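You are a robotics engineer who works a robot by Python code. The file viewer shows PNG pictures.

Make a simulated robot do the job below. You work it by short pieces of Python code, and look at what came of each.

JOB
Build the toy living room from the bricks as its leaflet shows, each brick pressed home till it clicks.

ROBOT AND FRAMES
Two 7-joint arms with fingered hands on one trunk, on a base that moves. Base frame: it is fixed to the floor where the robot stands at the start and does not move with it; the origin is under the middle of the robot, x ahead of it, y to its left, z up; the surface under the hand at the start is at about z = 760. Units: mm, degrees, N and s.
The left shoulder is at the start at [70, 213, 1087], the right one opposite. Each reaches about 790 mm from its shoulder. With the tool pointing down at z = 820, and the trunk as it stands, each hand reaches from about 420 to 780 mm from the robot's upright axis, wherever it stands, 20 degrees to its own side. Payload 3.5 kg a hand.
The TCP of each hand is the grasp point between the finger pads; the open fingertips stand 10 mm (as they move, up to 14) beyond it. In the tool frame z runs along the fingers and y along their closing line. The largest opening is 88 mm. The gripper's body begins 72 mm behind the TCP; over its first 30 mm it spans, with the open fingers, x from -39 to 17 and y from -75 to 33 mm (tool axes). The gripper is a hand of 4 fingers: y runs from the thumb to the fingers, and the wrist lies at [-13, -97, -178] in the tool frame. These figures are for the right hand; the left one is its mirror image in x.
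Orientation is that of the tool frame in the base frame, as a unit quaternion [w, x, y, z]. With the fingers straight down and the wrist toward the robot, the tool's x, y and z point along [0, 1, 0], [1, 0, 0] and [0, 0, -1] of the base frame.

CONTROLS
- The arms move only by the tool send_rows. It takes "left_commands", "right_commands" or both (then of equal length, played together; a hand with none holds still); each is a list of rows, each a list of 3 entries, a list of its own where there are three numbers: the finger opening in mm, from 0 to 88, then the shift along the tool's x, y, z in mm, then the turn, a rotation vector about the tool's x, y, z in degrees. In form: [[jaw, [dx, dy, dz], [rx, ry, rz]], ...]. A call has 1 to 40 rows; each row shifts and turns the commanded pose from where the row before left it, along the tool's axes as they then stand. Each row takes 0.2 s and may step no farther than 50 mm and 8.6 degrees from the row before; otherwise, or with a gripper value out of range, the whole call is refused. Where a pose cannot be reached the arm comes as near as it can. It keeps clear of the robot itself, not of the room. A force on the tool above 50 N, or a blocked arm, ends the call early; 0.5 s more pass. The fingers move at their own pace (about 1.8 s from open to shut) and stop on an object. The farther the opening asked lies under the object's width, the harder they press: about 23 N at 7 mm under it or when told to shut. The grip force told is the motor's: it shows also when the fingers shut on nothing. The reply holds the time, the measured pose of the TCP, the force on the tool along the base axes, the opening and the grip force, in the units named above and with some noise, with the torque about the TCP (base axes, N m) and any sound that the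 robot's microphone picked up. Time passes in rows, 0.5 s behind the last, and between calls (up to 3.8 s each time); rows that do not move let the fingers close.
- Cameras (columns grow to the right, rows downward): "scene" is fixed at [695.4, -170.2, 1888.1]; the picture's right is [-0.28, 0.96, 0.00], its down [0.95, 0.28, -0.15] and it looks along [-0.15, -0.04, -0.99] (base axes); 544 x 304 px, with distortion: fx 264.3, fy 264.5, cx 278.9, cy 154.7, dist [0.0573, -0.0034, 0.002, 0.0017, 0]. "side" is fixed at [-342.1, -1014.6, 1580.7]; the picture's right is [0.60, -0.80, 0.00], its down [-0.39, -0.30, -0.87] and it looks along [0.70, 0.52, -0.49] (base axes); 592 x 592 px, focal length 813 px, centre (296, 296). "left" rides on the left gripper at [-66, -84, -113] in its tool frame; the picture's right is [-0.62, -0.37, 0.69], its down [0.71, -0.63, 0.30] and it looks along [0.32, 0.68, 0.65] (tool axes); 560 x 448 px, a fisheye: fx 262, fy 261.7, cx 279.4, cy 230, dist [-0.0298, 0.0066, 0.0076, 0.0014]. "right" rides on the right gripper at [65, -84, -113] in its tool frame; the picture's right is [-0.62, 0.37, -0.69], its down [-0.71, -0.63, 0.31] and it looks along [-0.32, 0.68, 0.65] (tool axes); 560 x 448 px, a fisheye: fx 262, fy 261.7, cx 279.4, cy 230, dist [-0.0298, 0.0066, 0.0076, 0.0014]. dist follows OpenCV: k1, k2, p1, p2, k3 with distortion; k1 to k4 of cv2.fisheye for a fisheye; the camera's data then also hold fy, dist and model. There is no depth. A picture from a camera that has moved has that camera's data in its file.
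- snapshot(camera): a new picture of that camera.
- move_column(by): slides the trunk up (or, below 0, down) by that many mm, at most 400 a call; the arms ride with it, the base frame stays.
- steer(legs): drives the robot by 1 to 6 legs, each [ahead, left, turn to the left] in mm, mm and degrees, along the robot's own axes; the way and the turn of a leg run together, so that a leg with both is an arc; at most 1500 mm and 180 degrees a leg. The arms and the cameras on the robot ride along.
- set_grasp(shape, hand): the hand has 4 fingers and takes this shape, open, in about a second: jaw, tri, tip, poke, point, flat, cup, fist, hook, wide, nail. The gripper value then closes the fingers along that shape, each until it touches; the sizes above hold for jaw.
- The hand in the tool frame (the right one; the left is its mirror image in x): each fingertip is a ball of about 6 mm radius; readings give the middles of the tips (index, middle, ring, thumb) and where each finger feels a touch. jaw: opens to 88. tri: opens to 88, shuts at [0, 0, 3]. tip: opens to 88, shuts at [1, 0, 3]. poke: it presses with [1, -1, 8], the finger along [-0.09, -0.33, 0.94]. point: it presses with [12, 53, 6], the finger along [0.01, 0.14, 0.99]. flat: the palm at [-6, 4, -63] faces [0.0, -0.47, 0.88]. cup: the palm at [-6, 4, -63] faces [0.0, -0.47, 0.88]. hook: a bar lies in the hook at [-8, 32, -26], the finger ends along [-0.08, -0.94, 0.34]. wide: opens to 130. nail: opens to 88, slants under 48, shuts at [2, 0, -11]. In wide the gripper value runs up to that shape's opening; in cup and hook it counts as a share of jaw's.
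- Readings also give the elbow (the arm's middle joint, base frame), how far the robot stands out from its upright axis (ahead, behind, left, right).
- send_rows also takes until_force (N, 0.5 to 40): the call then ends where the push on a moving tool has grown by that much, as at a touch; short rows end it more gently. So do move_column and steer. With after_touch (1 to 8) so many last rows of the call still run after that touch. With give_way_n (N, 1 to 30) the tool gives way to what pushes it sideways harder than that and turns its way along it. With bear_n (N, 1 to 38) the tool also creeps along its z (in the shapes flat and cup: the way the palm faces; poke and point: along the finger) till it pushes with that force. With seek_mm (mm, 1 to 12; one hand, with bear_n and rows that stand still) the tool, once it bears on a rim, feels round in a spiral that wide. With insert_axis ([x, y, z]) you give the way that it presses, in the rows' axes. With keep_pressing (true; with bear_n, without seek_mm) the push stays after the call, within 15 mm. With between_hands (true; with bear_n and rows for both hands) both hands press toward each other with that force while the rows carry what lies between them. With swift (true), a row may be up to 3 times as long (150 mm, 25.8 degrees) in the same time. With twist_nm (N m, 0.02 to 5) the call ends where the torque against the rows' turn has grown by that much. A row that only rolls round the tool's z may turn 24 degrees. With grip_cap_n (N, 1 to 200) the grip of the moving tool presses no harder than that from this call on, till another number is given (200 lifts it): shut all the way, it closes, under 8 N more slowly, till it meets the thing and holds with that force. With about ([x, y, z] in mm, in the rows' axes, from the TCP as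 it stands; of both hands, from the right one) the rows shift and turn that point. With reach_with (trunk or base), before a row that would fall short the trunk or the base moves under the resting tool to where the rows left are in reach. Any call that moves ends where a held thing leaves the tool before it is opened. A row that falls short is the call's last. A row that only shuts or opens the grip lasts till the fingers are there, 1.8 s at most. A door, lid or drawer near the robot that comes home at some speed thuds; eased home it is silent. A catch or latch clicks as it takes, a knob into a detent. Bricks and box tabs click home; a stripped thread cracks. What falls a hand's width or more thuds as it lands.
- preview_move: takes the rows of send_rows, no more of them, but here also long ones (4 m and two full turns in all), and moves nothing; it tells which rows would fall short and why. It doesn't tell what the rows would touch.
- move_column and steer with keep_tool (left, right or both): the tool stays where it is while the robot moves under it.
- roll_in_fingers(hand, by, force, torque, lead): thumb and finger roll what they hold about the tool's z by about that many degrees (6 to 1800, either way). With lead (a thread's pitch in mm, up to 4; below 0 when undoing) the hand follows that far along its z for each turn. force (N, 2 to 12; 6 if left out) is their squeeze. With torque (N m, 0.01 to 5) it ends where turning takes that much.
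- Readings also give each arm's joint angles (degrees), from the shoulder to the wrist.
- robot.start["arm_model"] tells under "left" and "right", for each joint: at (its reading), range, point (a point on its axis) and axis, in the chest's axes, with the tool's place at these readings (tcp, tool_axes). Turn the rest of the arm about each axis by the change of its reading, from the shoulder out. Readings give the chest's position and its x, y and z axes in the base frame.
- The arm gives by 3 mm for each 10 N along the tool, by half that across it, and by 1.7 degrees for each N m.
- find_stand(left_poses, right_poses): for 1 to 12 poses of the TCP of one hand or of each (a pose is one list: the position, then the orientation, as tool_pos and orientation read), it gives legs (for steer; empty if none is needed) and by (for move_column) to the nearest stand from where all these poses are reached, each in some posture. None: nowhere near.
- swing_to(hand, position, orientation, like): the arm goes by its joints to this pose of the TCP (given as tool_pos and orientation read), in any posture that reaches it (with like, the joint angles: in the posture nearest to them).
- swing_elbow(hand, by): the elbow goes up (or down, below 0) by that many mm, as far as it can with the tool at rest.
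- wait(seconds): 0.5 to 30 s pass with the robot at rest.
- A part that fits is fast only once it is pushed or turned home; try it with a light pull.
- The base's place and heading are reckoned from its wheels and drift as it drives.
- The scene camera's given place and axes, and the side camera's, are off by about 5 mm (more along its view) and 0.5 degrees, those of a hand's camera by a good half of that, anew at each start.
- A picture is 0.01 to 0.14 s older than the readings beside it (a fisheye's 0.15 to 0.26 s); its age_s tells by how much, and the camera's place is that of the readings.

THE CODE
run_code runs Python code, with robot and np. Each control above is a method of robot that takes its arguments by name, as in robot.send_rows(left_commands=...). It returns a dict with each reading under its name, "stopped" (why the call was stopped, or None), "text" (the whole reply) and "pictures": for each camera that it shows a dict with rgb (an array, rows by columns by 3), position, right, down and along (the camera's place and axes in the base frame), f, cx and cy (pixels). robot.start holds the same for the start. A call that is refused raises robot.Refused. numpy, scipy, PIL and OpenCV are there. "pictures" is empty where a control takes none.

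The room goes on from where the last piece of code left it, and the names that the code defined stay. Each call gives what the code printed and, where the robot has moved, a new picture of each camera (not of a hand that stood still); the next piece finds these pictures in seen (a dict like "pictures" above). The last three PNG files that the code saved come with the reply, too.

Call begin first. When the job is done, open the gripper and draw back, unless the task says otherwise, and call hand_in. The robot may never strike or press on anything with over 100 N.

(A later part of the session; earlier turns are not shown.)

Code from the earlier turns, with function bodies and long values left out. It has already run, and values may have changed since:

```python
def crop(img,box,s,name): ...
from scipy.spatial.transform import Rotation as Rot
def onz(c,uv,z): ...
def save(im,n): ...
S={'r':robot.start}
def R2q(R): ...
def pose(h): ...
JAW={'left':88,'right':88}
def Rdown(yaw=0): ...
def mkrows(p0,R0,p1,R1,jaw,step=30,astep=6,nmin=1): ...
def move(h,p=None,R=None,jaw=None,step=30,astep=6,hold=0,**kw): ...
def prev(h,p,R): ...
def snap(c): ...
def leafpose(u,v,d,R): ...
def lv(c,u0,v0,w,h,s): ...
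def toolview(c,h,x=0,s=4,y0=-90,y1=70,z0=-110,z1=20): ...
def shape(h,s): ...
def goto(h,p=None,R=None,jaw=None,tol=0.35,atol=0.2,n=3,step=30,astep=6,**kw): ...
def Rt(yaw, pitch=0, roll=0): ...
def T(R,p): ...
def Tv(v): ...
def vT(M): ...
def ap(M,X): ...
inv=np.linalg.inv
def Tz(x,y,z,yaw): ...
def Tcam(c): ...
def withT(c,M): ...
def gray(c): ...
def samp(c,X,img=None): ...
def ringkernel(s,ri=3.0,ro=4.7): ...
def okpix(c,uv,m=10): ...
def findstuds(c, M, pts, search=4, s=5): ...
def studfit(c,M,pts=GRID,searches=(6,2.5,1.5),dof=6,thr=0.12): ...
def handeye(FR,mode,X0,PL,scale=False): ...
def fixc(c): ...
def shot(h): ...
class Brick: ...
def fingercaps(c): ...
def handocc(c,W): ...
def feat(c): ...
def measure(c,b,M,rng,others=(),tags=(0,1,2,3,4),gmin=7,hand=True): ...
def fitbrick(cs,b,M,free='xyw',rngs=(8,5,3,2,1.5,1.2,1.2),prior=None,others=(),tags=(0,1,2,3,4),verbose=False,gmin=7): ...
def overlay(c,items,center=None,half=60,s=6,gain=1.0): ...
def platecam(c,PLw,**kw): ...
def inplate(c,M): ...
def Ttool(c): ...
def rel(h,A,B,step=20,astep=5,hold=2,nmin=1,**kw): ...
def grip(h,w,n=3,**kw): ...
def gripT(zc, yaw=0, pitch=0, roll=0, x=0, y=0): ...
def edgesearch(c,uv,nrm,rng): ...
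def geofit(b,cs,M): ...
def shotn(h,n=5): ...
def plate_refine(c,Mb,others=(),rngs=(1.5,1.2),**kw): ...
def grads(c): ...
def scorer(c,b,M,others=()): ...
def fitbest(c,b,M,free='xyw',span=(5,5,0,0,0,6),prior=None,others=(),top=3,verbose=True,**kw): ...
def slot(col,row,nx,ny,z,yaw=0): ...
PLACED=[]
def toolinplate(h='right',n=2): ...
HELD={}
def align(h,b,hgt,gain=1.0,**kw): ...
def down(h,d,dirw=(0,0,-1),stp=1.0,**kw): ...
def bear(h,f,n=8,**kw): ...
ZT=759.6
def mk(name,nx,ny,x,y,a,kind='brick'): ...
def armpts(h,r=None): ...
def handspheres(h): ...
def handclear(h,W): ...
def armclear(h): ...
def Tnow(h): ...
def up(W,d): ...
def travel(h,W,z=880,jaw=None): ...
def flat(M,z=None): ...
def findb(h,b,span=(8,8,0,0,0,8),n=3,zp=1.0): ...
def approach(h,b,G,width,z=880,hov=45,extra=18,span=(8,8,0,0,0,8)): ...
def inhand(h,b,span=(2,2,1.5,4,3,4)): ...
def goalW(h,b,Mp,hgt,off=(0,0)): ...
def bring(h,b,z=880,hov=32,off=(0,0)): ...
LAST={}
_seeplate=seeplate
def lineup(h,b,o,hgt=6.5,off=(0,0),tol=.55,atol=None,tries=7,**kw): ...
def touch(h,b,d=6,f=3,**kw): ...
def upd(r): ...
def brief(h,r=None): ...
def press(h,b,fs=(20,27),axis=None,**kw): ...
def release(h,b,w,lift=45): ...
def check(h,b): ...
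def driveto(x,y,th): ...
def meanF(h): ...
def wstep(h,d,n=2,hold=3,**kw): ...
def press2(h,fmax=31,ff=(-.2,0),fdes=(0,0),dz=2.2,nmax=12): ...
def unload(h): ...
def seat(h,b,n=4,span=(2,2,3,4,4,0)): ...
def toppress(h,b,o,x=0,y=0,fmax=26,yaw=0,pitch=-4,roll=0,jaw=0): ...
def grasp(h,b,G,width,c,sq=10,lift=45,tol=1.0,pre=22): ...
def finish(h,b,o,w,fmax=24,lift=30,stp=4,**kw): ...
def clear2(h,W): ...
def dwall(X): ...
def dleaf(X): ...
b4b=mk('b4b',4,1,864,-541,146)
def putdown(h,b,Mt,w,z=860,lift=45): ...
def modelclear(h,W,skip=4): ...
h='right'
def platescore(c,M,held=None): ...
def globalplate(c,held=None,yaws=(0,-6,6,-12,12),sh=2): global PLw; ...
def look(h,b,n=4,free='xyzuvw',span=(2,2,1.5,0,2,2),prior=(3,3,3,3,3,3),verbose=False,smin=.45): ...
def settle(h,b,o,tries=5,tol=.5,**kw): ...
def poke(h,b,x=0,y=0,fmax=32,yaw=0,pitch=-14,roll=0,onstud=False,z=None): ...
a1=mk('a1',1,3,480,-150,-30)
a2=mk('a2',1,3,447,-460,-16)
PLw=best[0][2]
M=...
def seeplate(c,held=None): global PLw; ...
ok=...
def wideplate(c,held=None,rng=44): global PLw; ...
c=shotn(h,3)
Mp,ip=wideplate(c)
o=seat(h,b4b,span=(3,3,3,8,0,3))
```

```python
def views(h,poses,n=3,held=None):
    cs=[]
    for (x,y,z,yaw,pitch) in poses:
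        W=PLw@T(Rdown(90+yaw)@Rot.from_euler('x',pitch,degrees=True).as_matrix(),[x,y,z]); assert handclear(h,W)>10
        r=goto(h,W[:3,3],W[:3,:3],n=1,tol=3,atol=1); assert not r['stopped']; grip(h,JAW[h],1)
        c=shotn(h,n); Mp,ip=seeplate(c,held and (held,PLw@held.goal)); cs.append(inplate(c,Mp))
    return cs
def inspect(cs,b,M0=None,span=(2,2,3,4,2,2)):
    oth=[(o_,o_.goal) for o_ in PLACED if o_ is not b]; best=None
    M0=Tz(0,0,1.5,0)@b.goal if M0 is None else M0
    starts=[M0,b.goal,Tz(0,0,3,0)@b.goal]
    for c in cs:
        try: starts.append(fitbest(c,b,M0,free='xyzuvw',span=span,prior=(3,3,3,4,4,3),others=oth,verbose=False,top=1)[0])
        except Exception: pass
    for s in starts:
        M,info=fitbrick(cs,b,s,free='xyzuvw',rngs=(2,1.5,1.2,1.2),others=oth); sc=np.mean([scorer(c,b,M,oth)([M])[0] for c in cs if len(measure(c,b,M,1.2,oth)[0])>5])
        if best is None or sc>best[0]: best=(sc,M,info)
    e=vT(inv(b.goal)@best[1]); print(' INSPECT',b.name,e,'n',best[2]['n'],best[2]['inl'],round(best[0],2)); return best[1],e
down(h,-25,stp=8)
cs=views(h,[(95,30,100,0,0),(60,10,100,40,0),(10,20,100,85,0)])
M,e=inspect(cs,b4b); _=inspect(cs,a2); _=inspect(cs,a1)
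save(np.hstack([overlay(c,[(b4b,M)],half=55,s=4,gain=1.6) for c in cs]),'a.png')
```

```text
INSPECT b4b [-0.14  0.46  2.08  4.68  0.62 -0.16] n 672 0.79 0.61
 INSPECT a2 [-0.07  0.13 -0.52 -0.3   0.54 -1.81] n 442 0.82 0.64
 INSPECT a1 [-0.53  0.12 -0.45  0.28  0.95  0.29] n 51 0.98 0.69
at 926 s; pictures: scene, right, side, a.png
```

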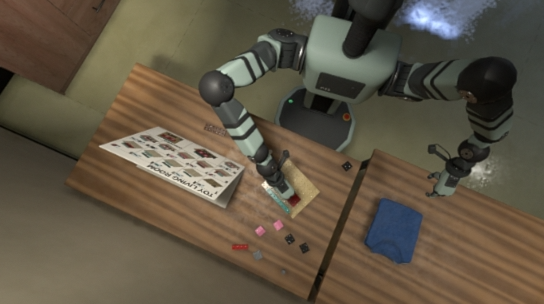

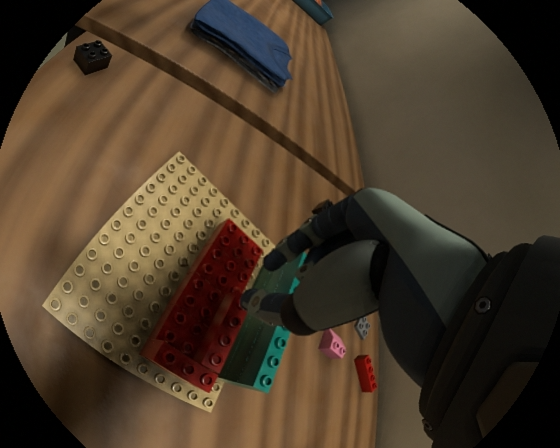

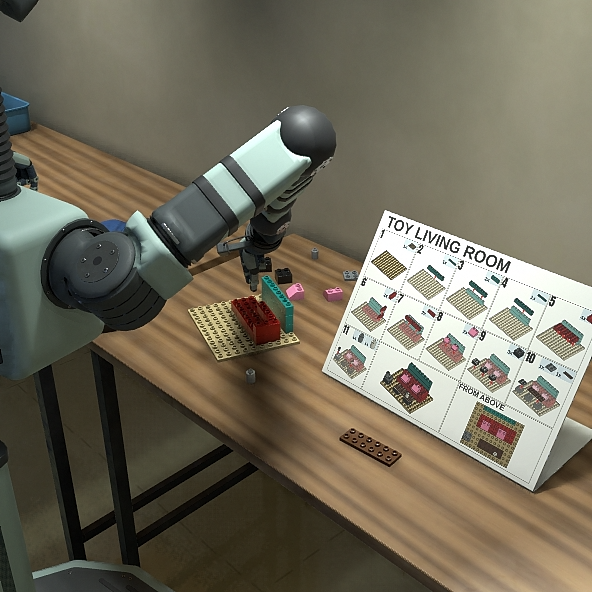

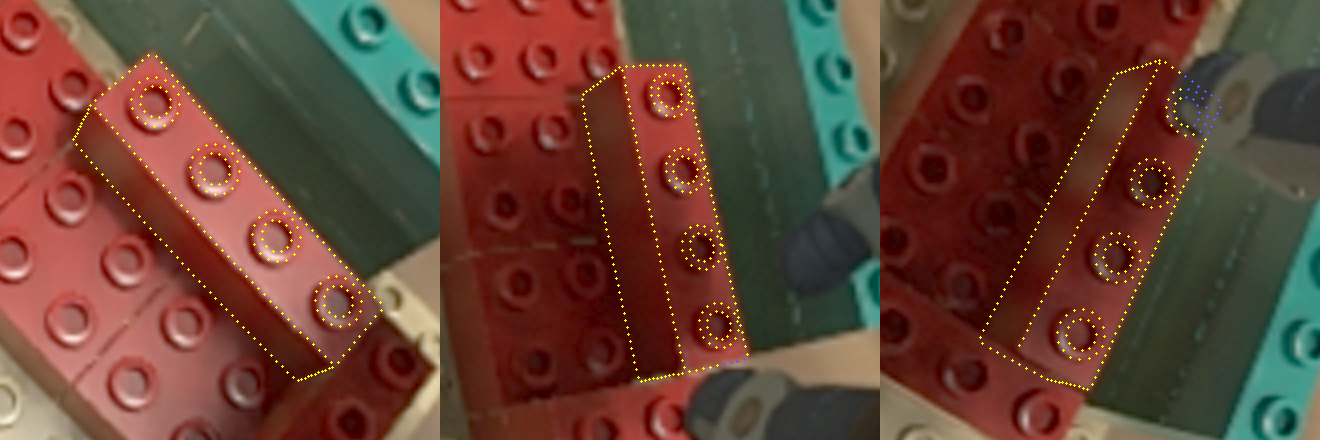

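```python
def poke(h,b,x=0,y=0,fmax=21,yaw=0,pitch=-20,roll=None,z=None,fdes=(0,0)):
    if roll is None: roll=4 if h=='right' else -4
    t=np.array(S['r'][h+'_fingertips'])[0]
    R=Rdown(90+yaw)@Rot.from_euler('XY',[pitch,roll],degrees=True).as_matrix(); Gp=T(R,np.array([x,y,(b.H if z is None else z)+3.85+6+7])-R@t)
    print(' finger dir',R@np.array([-.09 if h=='right' else .09,-.33,.94]))
    A=Tnow(h); W=PLw@b.goal@Gp; print(' model clear',modelclear(h,up(W,-10)))
    Wh=up(W,25); Wh[2,3]=max(Wh[2,3],min(A[2,3],W[2,3]+60)); goto(h,Wh[:3,3],Wh[:3,:3],n=1,tol=2,atol=1)
    for i in range(4):
        c=shotn(h,2); Mp,ip=seeplate(c,(b,PLw@b.goal)); A=Ttool(c); Wt=Mp@b.goal@Gp
        if np.linalg.norm(vT(inv(A)@Wt)[:3])<1.0: break
        r=rel(h,A,up(Wt,4),step=6,astep=3,until_force=3) if i==0 else rel(h,A,Wt); 
        if r['stopped']: break
    r=down(h,15,until_force=3); hd=r.get('heard'); r=grip(h,JAW[h],3)
    ok=bool(hd or r.get('heard')) or press2(h,fmax=fmax,dz=2.2,fdes=fdes); brief(h)
    c=shotn(h,2); Mp,ip=seeplate(c,(b,Mp@b.goal)); print(' tip in brick',ap(inv(Mp@b.goal)@Ttool(c),c['tips'][0]))
    unload(h); down(h,-35,stp=7); grip(h,JAW[h],1)
    if ok and b not in PLACED: PLACED.append(b)
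    print('CLICK' if ok else 'NO CLICK'); return ok
W=PLw@T(Rdown(90),[32,20,125]); goto(h,W[:3,3],W[:3,:3],n=1,tol=3,atol=1); shape(h,'poke')
ok=poke(h,b4b,0,2.5)
cs=views(h,[(95,30,100,0,0),(60,10,100,40,0)]); M,e=inspect(cs,b4b)
```

```text
finger dir [ 0.02  0.01 -1.  ]
 model clear 13
  [stopped: stopped in row 10 (right hand): the force on the tool changed by as much as was asked; the comm ]
  force fell
 press [[0.0, 0.1, 2.1], [-0.8, 1.1, 4.4], [-1.9, 2.9, 9.8], [-2.6, 2.0, 9.3], [-2.5, -0.6, 11.8], [-0.2, 0.0, 14.7], [1.1, 0.4, 19.7], [0.3, 1.0, 19.0], [-1.3, 0.7, 5.6]] travel 17.3
 t 951.0 p [661.5, -177.4, 801.2] F [-1.34, 0.7, 5.61] w 0.2 g 0.0 tips [3.8, -8.0, -1.1] [5.7, -3.2, -34.0] touch [[3.0, -4.4, 3.4], None, None, None]
  plate search
   [(0.99, 0, 1), (0.94, 0, 0)]
  PLATE MOVED [0.5  9.22 0.6 ]
 tip in brick [ -2.   -28.52  15.27]
  unloaded 1 [-0.27  0.91  1.22]
NO CLICK
  PLATE MOVED [0.72 6.11 0.09]
 INSPECT b4b [ 0.77  4.35 -0.32  4.    5.4   3.51] n 189 0.47 0.27
at 959 s; pictures: scene, right, side
```

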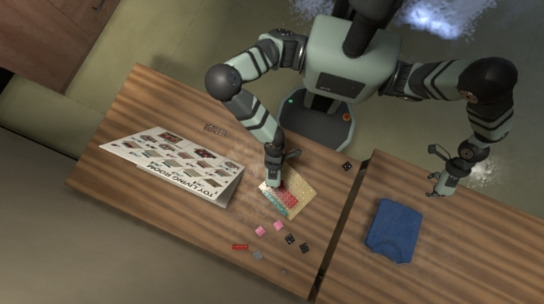

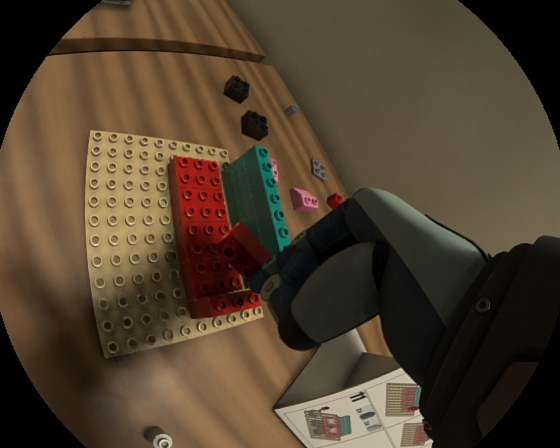

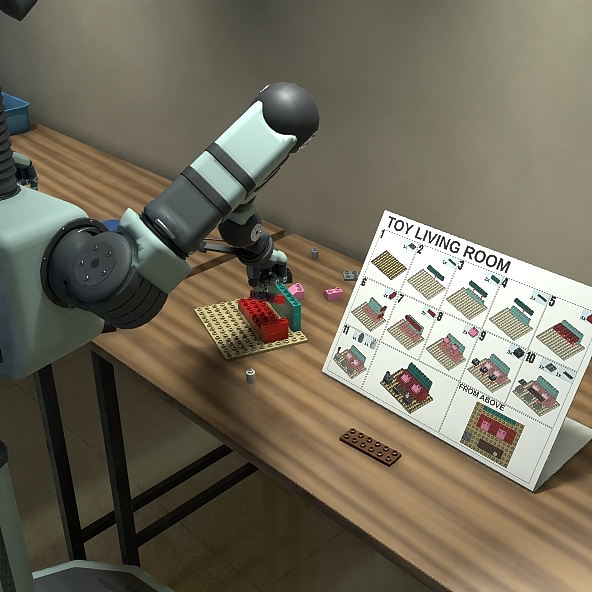

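```python
cs+=views(h,[(95,30,110,0,0),(-10,0,110,85,0)])
save(np.vstack([np.hstack([overlay(c,[],center=[40,20,30],half=80,s=4,gain=1.6) for c in cs[i:i+2]]) for i in (0,2)]),'a.png')
crop(snap('side')['rgb'],(190,270,320,370),7,'b.png'); print(vT(PLw))
```

```text
[ 664.13 -141.45  760.      0.05   -0.09 -119.53]
at 966 s; pictures: scene, right, side, a.png, b.png
```

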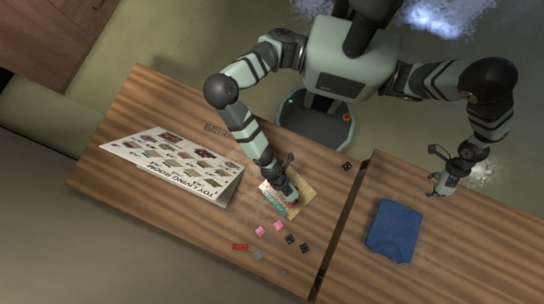

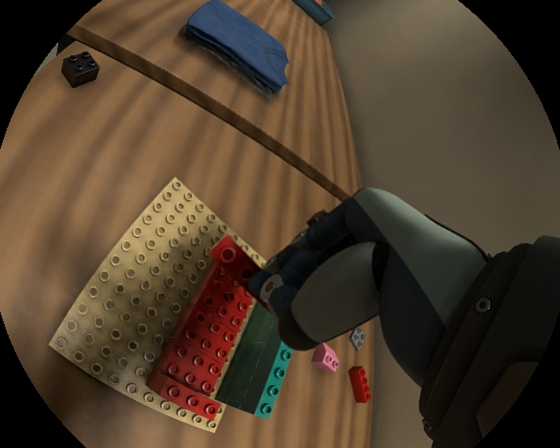

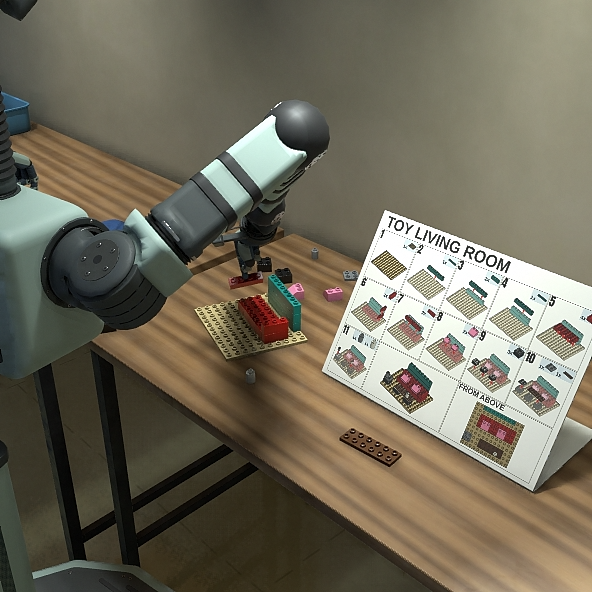

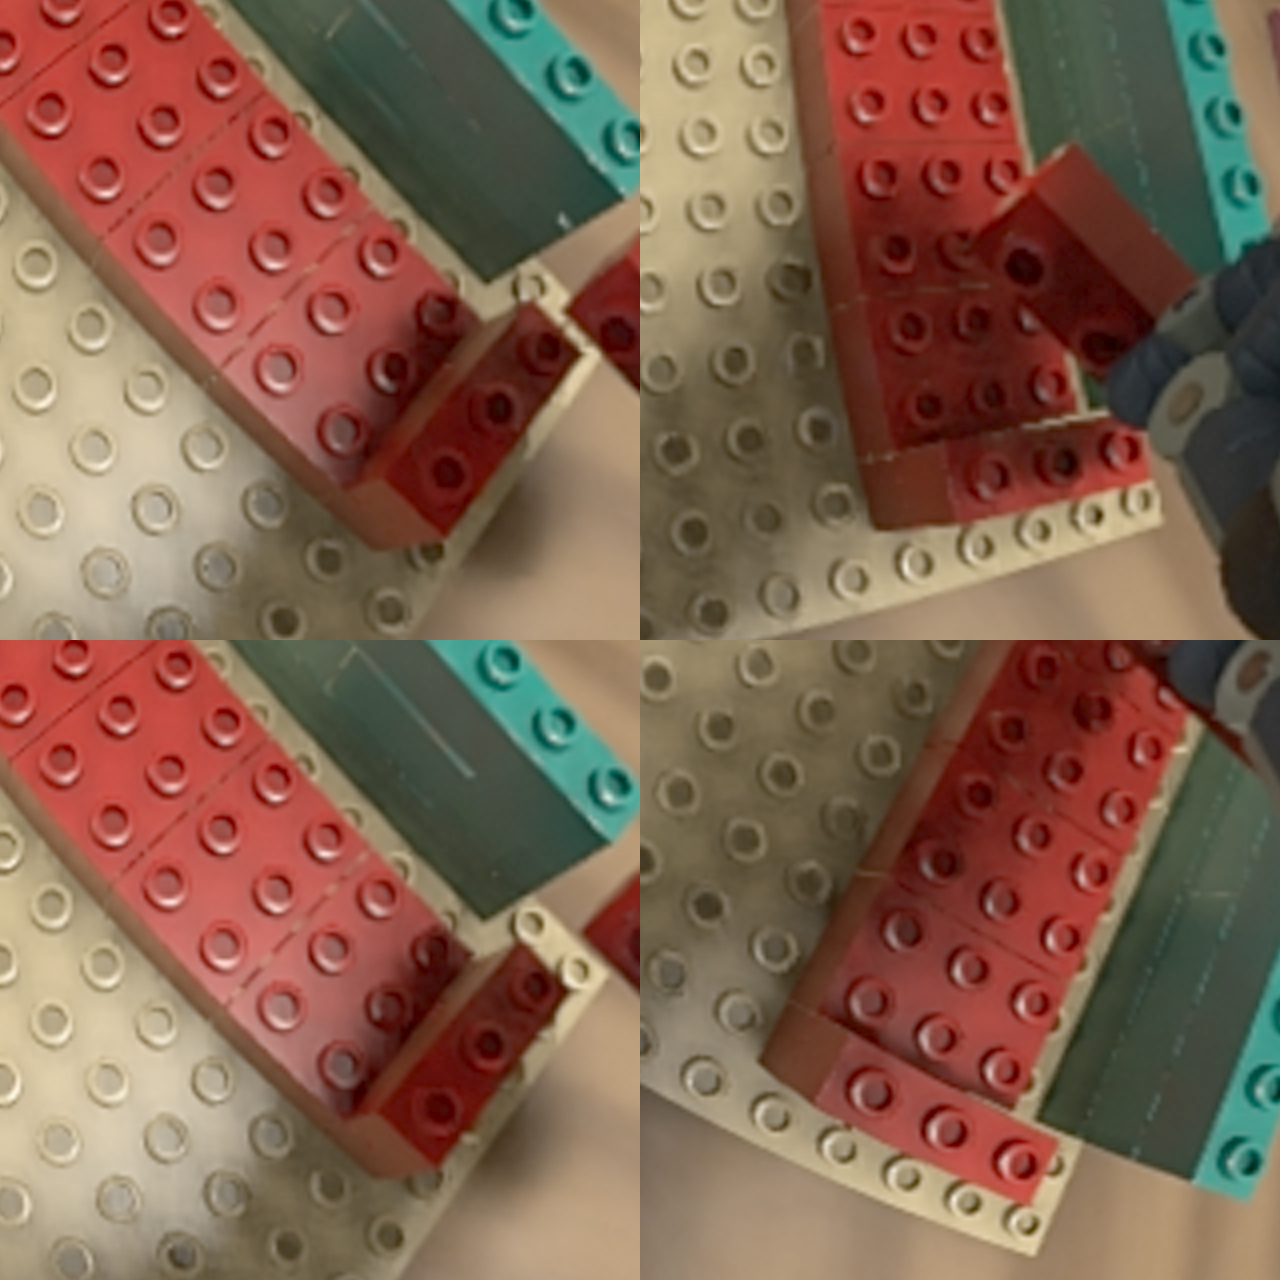

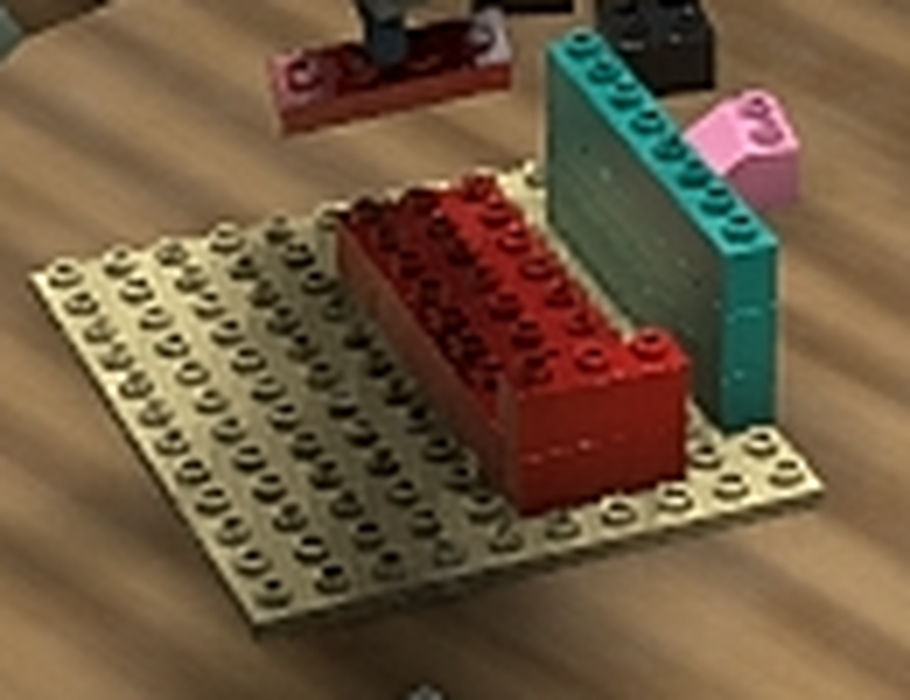

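```python
c=shotn(h,5); brief(h); t=c['tips'][0]; best=None
for pit in (-45,-30,-15,0,15,30):
    Gq=T(Rdown(90)@Rot.from_euler('x',pit,degrees=True).as_matrix(),[0,0,0]); Gq[:3,3]=np.array([0,0,25.5])-Gq[:3,:3]@t
    try:
        M,info=fitbest(c,b4b,Ttool(c)@inv(Gq),free='xyzuvw',span=(4,4,3,4,4,6),prior=(4,4,4,8,6,6),verbose=False)
        print(pit,round(info['score'],2),info['n'],vT(inv(M)@Ttool(c))[:3],ap(inv(M)@Ttool(c),t))
        if best is None or info['score']>best[0]: best=(info['score'],M)
    except Exception as e: print(pit,e)
M=best[1]; print(M); HELD[h]=inv(Ttool(c))@M
save(np.hstack([overlay(c,[(b4b,M)],half=60,s=5,gain=1.7),overlay(seen['side'],[(b4b,M)],half=30,s=10,gain=1.3)]),'a.png')
```

```text
t 965.4 p [670.4, -132.5, 867.7] F [-0.18, -0.19, -0.18] w 0.2 g 0.1 tips [3.4, -6.2, -1.0] [5.7, -3.2, -34.0] touch [[2.4, -4.3, 3.0], None, None, None]
-45 0.31 120 [ 3.96  2.07 33.29] [ 1.06 -2.48 28.61]
-30 0.32 104 [ 2.75  7.94 24.87] [ 0.23  1.4  23.5 ]
-15 0.32 119 [ 1.74  3.67 29.9 ] [-0.92 -2.95 29.56]
0 0.35 122 [ 1.76  4.56 30.22] [-0.84 -1.86 31.96]
15 0.39 130 [ 3.25  2.61 25.52] [-0.42 -2.68 28.61]
30 0.51 136 [ 3.13  6.01 24.5 ] [-0.5   1.31 28.47]
[[   0.83    0.49   -0.26  671.21]
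 [  -0.55    0.69   -0.46 -123.59]
 [  -0.05    0.53    0.85  843.9 ]
 [   0.      0.      0.      1.  ]]
at 966 s; pictures: a.png
```

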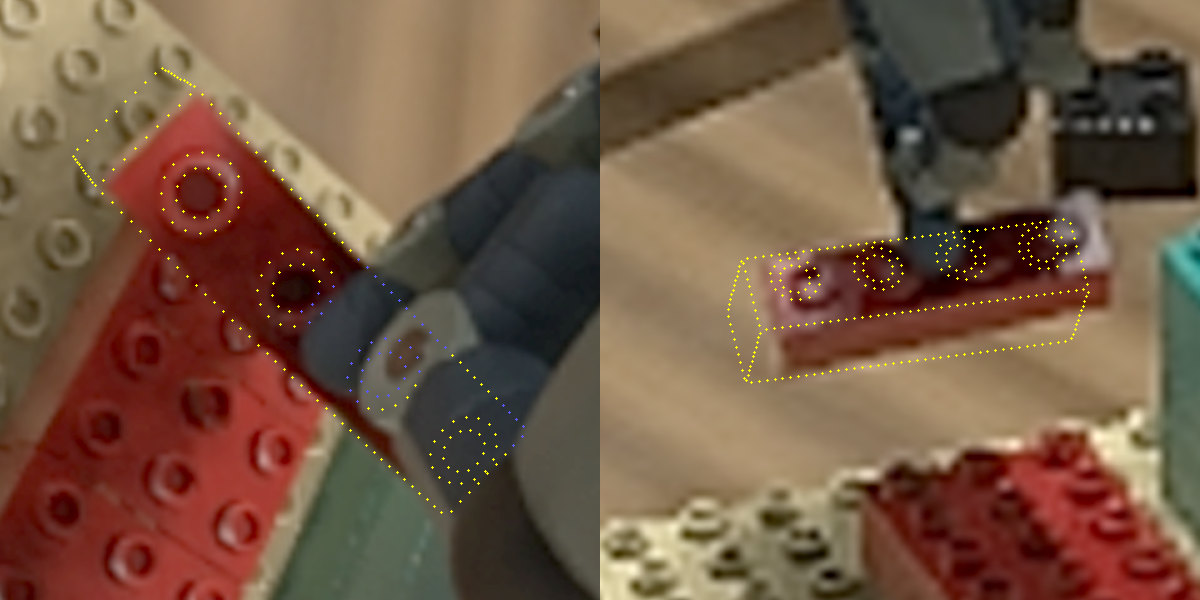

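```python
A=Tnow(h); r=move(h,[530,-80,850],A[:3,:3],step=12); print(r['right_touch'] if 'right_touch' in r else None)
A=Tnow(h); R1=A[:3,:3]@Rot.from_euler('x',33,degrees=True).as_matrix(); prev(h,[520,-70,812],R1)
r=move(h,[520,-70,812],R1,step=6,astep=3,hold=2); brief(h)
c=shotn(h,5); best=None
for u in (-20,-10,0,10,20):
    M,info=fitbest(c,b4b,Ttool(c)@HELD[h]@Tz(0,0,22,0)@Tv(np.array([0,0,0,u,0,0]))@Tz(0,0,-22,0),free='xyzuvw',span=(4,3,4,4,4,6),prior=(4,4,4,8,6,6),verbose=False); print(u,round(info['score'],2),M[:3,2],M[:3,3])
    if best is None or info['score']>best[0]: best=(info['score'],M)
M=best[1]
save(np.hstack([overlay(c,[(b4b,M)],half=60,s=5,gain=1.7),overlay(snap('side'),[(b4b,M)],half=30,s=10,gain=1.3)]),'a.png')
```

```text
[[1.9, -3.9, 4.2], None, None, None]
every row is in reach
right fingertips at the last pose, as now bent (base frame): [[515.0, -72.0, 816.0], [537.0, -57.0, 847.0], [549.0, -65.0, 854.0], [525.0, -53.0, 842.0]]
 t 971.7 p [520.7, -69.5, 811.6] F [-0.14, -0.04, -0.02] w 0.2 g 0.1 tips [2.1, -1.0, 1.7] [5.7, -3.2, -34.0] touch None
-20 0.28 [0.14 0.27 0.95] [513.45 -77.14 785.52]
-10 0.29 [0.17 0.05 0.98] [515.91 -76.86 789.49]
0 0.29 [-0.03 -0.05  1.  ] [515.13 -74.14 787.34]
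10 0.27 [ 0.03 -0.07  1.  ] [515.14 -74.84 787.42]
20 0.23 [-0.04 -0.31  0.95] [513.54 -67.54 791.98]
at 972 s; pictures: scene, right, side, a.png
```

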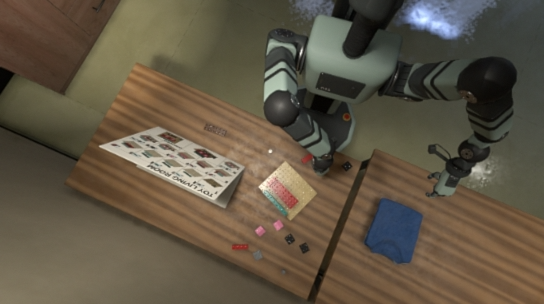

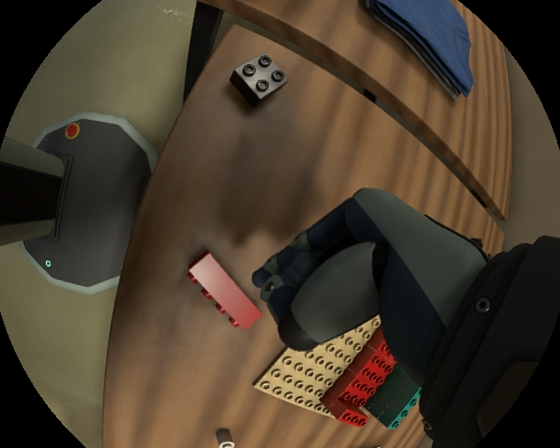

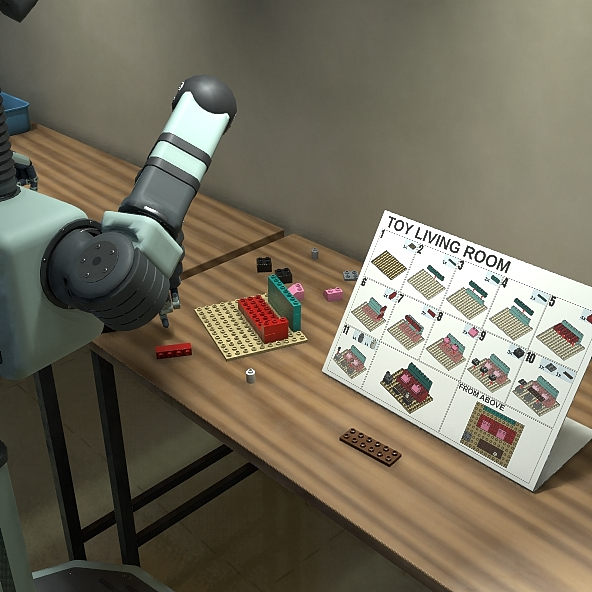

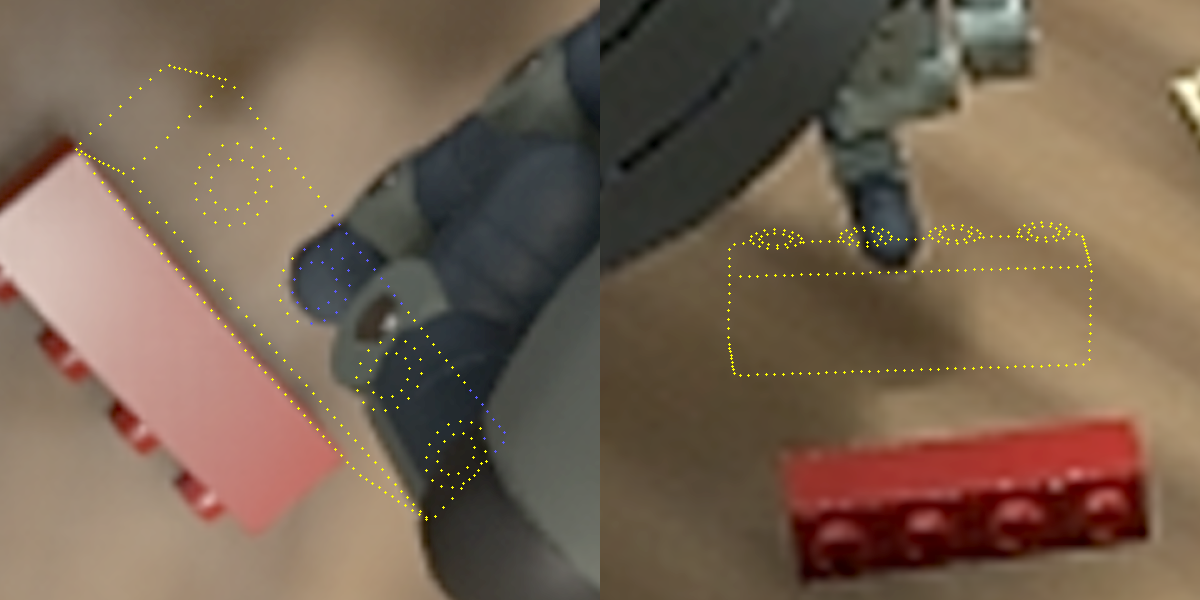

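```python
HELD[h]=None
q=onz(c,[[204,253],[260,314],[190,268],[246,329]],ZT+15.6); print(q)
ex=q[1]-q[0]+q[3]-q[2]; ex/=np.linalg.norm(ex); sdir=np.cross(ex,[0,0,1.]); sdir*=np.sign(sdir@(q[2]-q[0]))
Rl=np.stack([ex,np.cross(sdir,ex),sdir],1); M0=T(Rl,q.mean(0)-[0,0,7.8]-sdir*9.6); print(M0)
M,info=fitbest(c,b4b,M0,free='xzv',span=(4,0,4,0,4,0)); print(M); Ml=M
save(overlay(c,[(b4b,M)],half=60,s=4,gain=1.3),'a.png')
def sidegrip(Ml,lean):
    ex=Ml[:3,0]*np.sign(Ml[0,0]); s=Ml[:3,2]; w=np.cos(np.radians(lean))*np.array([0,0,1.])+np.sin(np.radians(lean))*s
    R=np.stack([np.cross(ex,-w),ex,-w],1); ctr=ap(Ml,[0,0,10.5])+[0,0,2.0]; return T(R,ctr-R@np.array([0,-.6,2.6]))
W=sidegrip(Ml,32); p,r_=handspheres(h); print((ap(W,p)[:,2]-r_-ZT).round(),modelclear(h,W,0),ap(W,[-13,-97,-178])); prev(h,W[:3,3],W[:3,:3])
```

```text
[[ 486.84  -66.12  775.2 ]
 [ 535.95 -105.93  775.2 ]
 [ 479.03  -77.96  775.2 ]
 [ 527.22 -119.38  775.2 ]]
[[  0.77   0.    -0.64 513.41]
 [ -0.64   0.    -0.77 -84.98]
 [  0.     1.     0.   767.4 ]
 [  0.     0.     0.     1.  ]]
b4b n 164 inl 0.59 rms 0.36 score 0.691 sd [0.1  0.06 0.17]
[[  0.75   0.    -0.66 514.53]
 [ -0.66   0.    -0.75 -86.03]
 [  0.     1.     0.   767.4 ]
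 [  0.     0.     0.     1.  ]]
[  2.   2.  25.  25.  16.  41.  42.  73. 111. 117. 125.] 118 [ 364.8  -110.86  915.67]
right hand would fall short: row 13, 14, 15 (row 13: the arm would meet the robot's body; short by 3.0 mm and 7.0 degrees; another posture of the arm reaches the last pose; with reach_with the robot looks for a place from which the rows are in reach)
right fingertips at the last pose, as now bent (base frame): [[508.0, -93.0, 772.0], [487.0, -114.0, 803.0], [475.0, -124.0, 800.0], [496.0, -104.0, 804.0]]
at 972 s; pictures: scene, side, a.png
```

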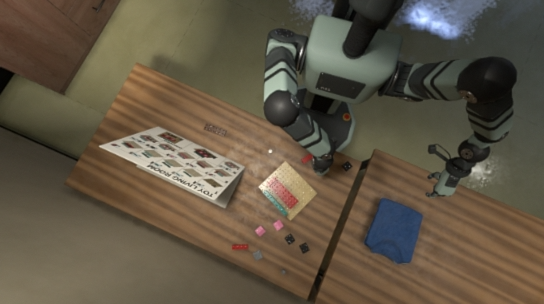

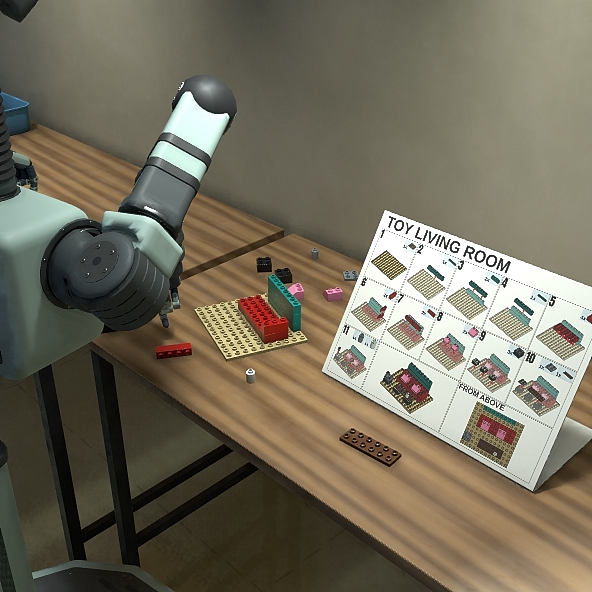

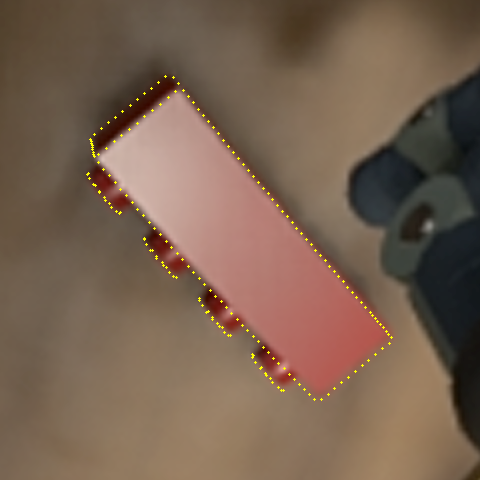

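```python
down(h,-70,stp=15); A=Tnow(h); move(h,[600,-110,900],Rt(10)); driveto(20,-50,-5); shape(h,'tip'); grip(h,80,2)
W=sidegrip(Ml,32); prev(h,up(W,40)[:3,3],W[:3,:3])
travel(h,up(W,40),z=870); print(S['r']['right_joint angles'])
def findlying():
    global Ml
    c=shotn(h,3); M,info=fitbest(c,b4b,Ml,free='xzv',span=(7,0,7,0,4,0)); print(vT(inv(Ml)@M)); Ml=M; return c
c=findlying(); rel(h,Ttool(c),up(sidegrip(Ml,32),18),step=8); c=findlying()
r=rel(h,Ttool(c),sidegrip(Ml,32),step=5,until_force=2.5); c=findlying(); print(vT(inv(sidegrip(Ml,32))@Ttool(c))); brief(h)
save(overlay(c,[(b4b,Ml)],half=70,s=4,gain=1.5),'a.png')
```

```text
base [22.1, -53.1, -4.9] R [446.2, -116.5, 901.6] L [399.5, 312.4, 960.8] clear [509. 442. 355. 282.] [718. 759. 693. 622.]
every row is in reach
right fingertips at the last pose, as now bent (base frame): [[542.0, -125.0, 809.0], [486.0, -114.0, 841.0], [474.0, -123.0, 839.0], [472.0, -64.0, 809.0]]
[118.5, -12.8, 41.5, 114.6, 56.3, 33.8, 81.9]
b4b n 132 inl 0.69 rms 0.35 score 0.545 sd [0.16 0.06 0.17]
[-0.53  0.    2.09  0.    0.75  0.  ]
b4b n 149 inl 0.72 rms 0.33 score 0.61 sd [0.15 0.05 0.15]
[-0.55  0.    0.05  0.   -0.17  0.  ]
b4b n 155 inl 0.56 rms 0.42 score 0.627 sd [0.15 0.05 0.15]
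[-0.82  0.   -1.66  0.    0.51  0.  ]
[-0.39  1.46  1.53 -0.21 -0.07  0.21]
 t 986.0 p [507.0, -95.2, 770.1] F [-0.31, 0.06, -0.11] w 79.1 g 0.0 tips [-0.3, 46.3, 3.6] [-0.5, -46.6, 1.5] touch None
at 986 s; pictures: scene, right, left, side, a.png
```

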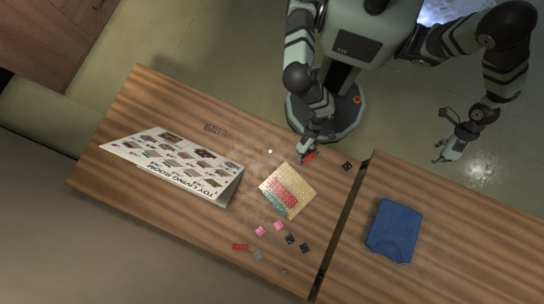

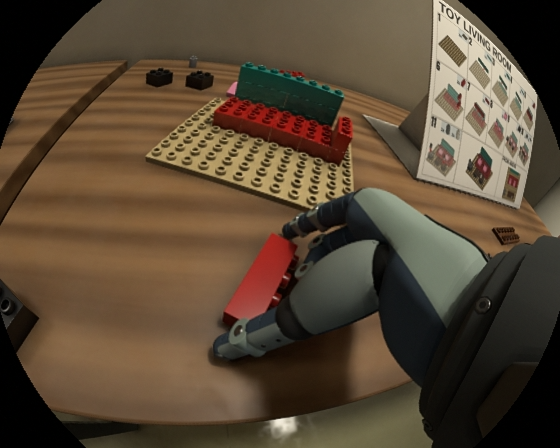

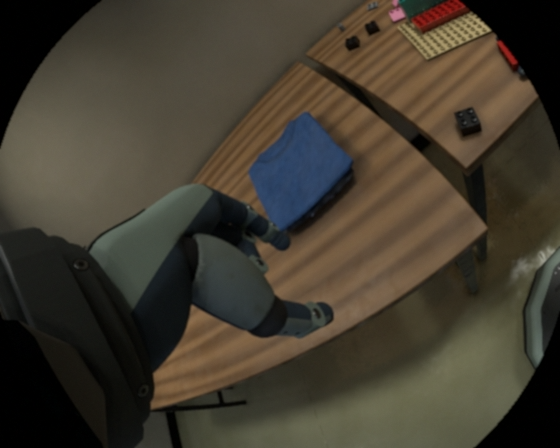

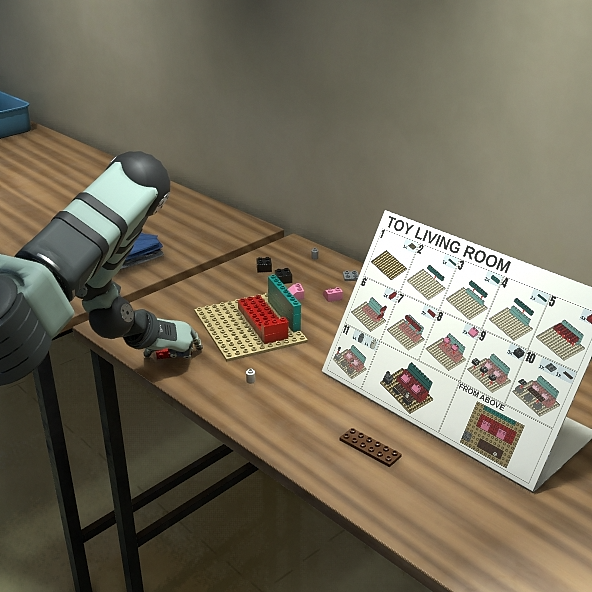

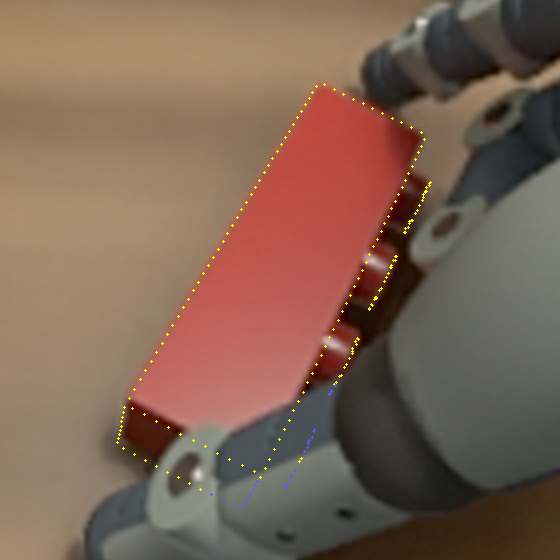

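```python
wstep(h,[0,0,1.0],hold=2); c=findlying(); HELD[h]=inv(Ttool(c))@Ml
grip(h,68,3); grip(h,50,6,grip_cap_n=12); brief(h); down(h,-35,stp=6); grip(h,50,2); c,M=inhand(h,b4b)
ex=M[:3,0].copy(); ex[2]=0; ex/=np.linalg.norm(ex); Mt=T(np.stack([ex,np.cross([0,0,1.],ex),[0,0,1.]],1),[482,-165,ZT])
sg=np.sign((Mt[:3,1])@M[:3,2]); Mt2=Mt@Tv(np.array([0,0,1.8,-sg*11,0,0])); W=Mt2@inv(HELD[h]); p,r_=handspheres(h); print((ap(W,p)[:,2]-r_-ZT).round(),modelclear(h,W,0),ap(W,[[-13,-97,-178],[65,-84,-113]]).round(),Mt2[:3,2]); prev(h,up(W,30)[:3,3],W[:3,:3])
```

```text
b4b n 156 inl 0.61 rms 0.4 score 0.636 sd [0.17 0.05 0.15]
[ 1.22  0.   -0.    0.   -0.37  0.  ]
 t 990.2 p [507.7, -95.5, 772.2] F [0.05, -0.12, 0.2] w 58.8 g 12.1 tips [0.5, 34.2, 3.0] [0.9, -37.7, 2.9] touch [[0.2, 31.1, 2.9], None, None, [1.0, -33.6, 3.1]]
b4b n 126 inl 0.72 rms 0.28 score 0.733 sd [0.52 0.74 0.08 0.78 0.25 0.72]
 slip [-0.45  0.78  0.34 -2.2  -0.02 -1.75] w 58.8
[  4.   4.  23.  22.  30.  42.  41.  69. 103.  22.  64.] 90 [[481. -13. 908.]
 [497. -14. 807.]] [-0.12 -0.15  0.98]
right hand would fall short: row 8, 9, 10 (row 8: joint 2, 5 at its end (1 is at the shoulder); short by 7.0 mm and 8.0 degrees; the last pose is in reach with the trunk moved by 150.0 mm; with reach_with the robot looks for a place from which the rows are in reach)
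right fingertips at the last pose, as now bent (base frame): [[511.0, -188.0, 801.0], [502.0, -140.0, 843.0], [497.0, -143.0, 857.0], [455.0, -143.0, 801.0]]
at 992 s; pictures: scene, right, side
```

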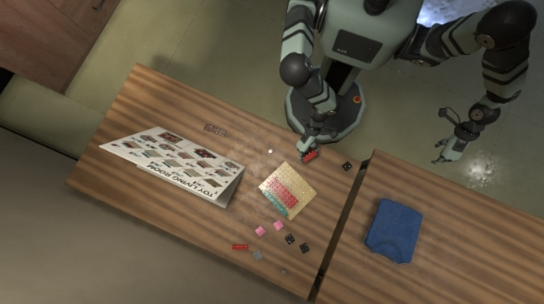

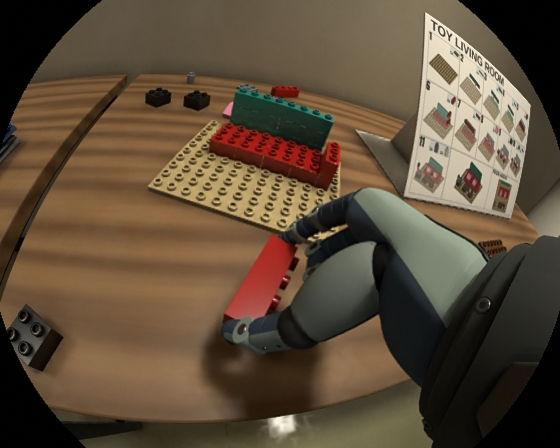

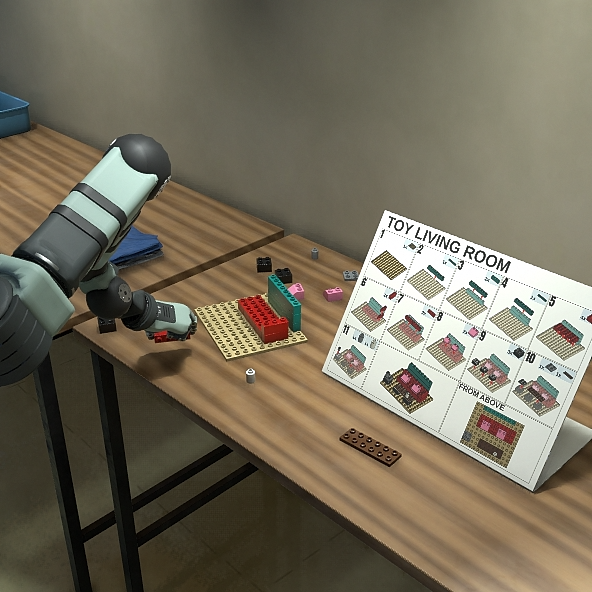

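```python
for a in (35,55,75):
    Mq=T(Rot.from_euler('z',a,degrees=True).as_matrix()@Mt[:3,:3],[490,-170,ZT]); W=Mq@Tv(np.array([0,0,1.8,-sg*11,0,0]))@inv(HELD[h]); print(a,ap(W,[[-13,-97,-178],[65,-84,-113]]).round().tolist())
    r=robot.preview_move(right_commands=mkrows(*pose(h),up(W,25)[:3,3],W[:3,:3],JAW[h],45,8)); print(r['text'][:150])
    if r['text'].startswith('every'): break
if r['text'].startswith('every'):
    r=goto(h,up(W,25)[:3,3],W[:3,:3],n=1,tol=2,atol=1,astep=5); c,M=inhand(h,b4b); print(M[:3,2],S['r']['right_joint angles'])
    W=Mq@Tv(np.array([0,0,1.8,-sg*11,0,0]))@inv(HELD[h]); rel(h,Ttool(c),up(W,5),step=5); r=down(h,10,until_force=2); brief(h); c,M=inhand(h,b4b); print(M[:3,2],M[:3,3])
```

```text
35 [[402.0, -46.0, 908.0], [416.0, -38.0, 807.0]]
right hand would fall short: row 10, 11 (row 10: the arm would meet the robot's body; short by 3.0 mm and 3.0 degrees; the last pose is in reach with 
55 [[365.0, -84.0, 908.0], [375.0, -71.0, 807.0]]
every row is in reach
right fingertips at the last pose, as now bent (base frame): [[526.0, -160.0, 796.0], [482.0, -140.0, 837.0], [482.0, -146.0, 85
b4b n 128 inl 0.87 rms 0.28 score 0.82 sd [0.47 0.72 0.07 0.68 0.21 0.82]
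 slip [ 0.02 -0.13 -0.06  0.42 -0.06  1.68] w 60.7
[ 0.05 -0.19  0.98] [110.5, -21.7, 42.0, 104.3, 79.3, 25.3, 2.7]
  [stopped: stopped in row 6 (right hand): the force on the tool changed by as much as was asked; the comma ]
 t 999.9 p [493.4, -166.4, 772.5] F [0.2, 0.4, 1.6] w 60.7 g 12.4 tips [0.5, 34.2, 3.0] [0.9, -37.7, 2.9] touch [[-0.2, 31.1, 3.7], None, None, [0.0, -33.0, 3.2]]
b4b n 123 inl 0.86 rms 0.27 score 0.721 sd [0.56 0.79 0.07 0.76 0.22 1.  ]
 slip [-0.29  0.28  0.26  0.17 -0.07  0.28] w 60.7
[ 0.05 -0.19  0.98] [ 491.49 -168.33  761.35]
at 1000 s; pictures: scene, right, side
```

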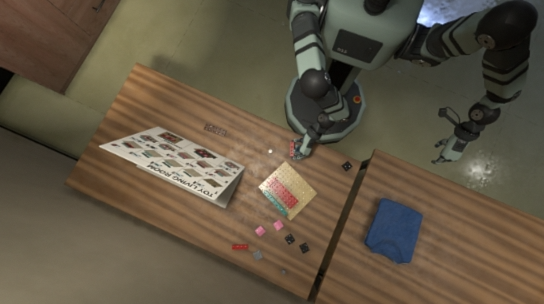

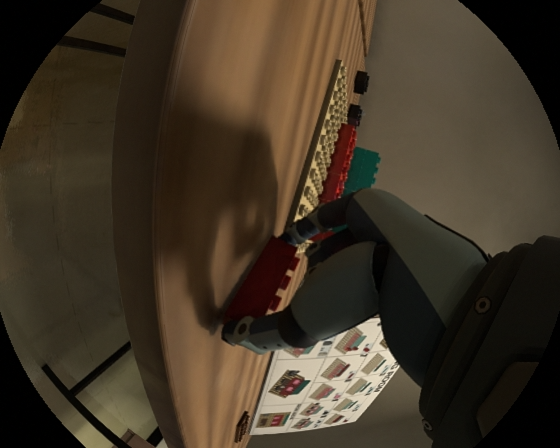

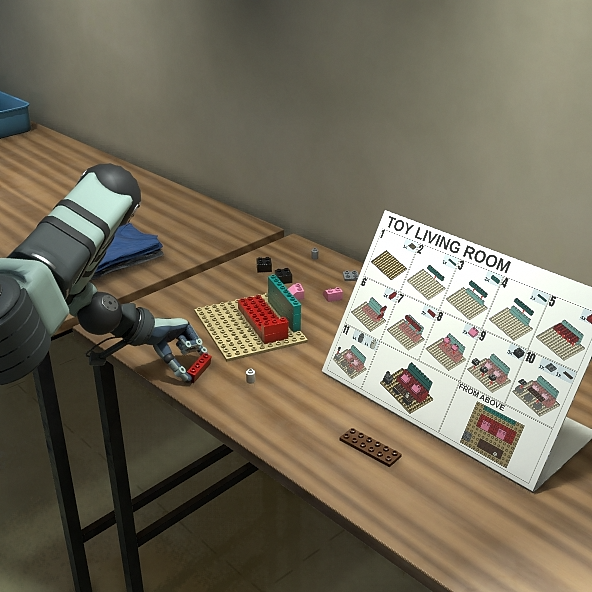

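```python
grip(h,76,5); HELD[h]=None; down(h,-45,stp=8)
b4b.M=Tz(491,-168,ZT,15)
goto(h,[500,-170,860],Rt(50),n=1); goto(h,[491,-168,850],Rt(105),n=1); shape(h,'tri')
for w in (30,16):
    grip(h,w,5); print(w,S['r']['right_fingertips'],S['r']['right_grip_width'])
c,s=findb(h,b4b,(7,7,0,0,0,10))
save(overlay(c,[(b4b,b4b.M)],half=90,s=3,gain=1.5),'a.png')
```

```text
goto off [ 1.  -0.8 -1.5] [-0.01 -0.36 -0.24]
30 [[6.9, 20.5, 3.7], [-6.5, 21.5, 2.6], [-21.3, -5.9, -47.1], [0.0, -21.8, 2.0]] 30.7
16 [[7.8, 13.4, 3.0], [-7.8, 13.9, 3.1], [-20.7, -5.6, -45.8], [0.4, -15.1, 2.4]] 16.9
 find b4b [ 491.54 -169.23  759.39   15.44] moved [ 0.2  -1.33  0.44] n 277 0.74 score 0.63
at 1014 s; pictures: scene, right, side, a.png
```

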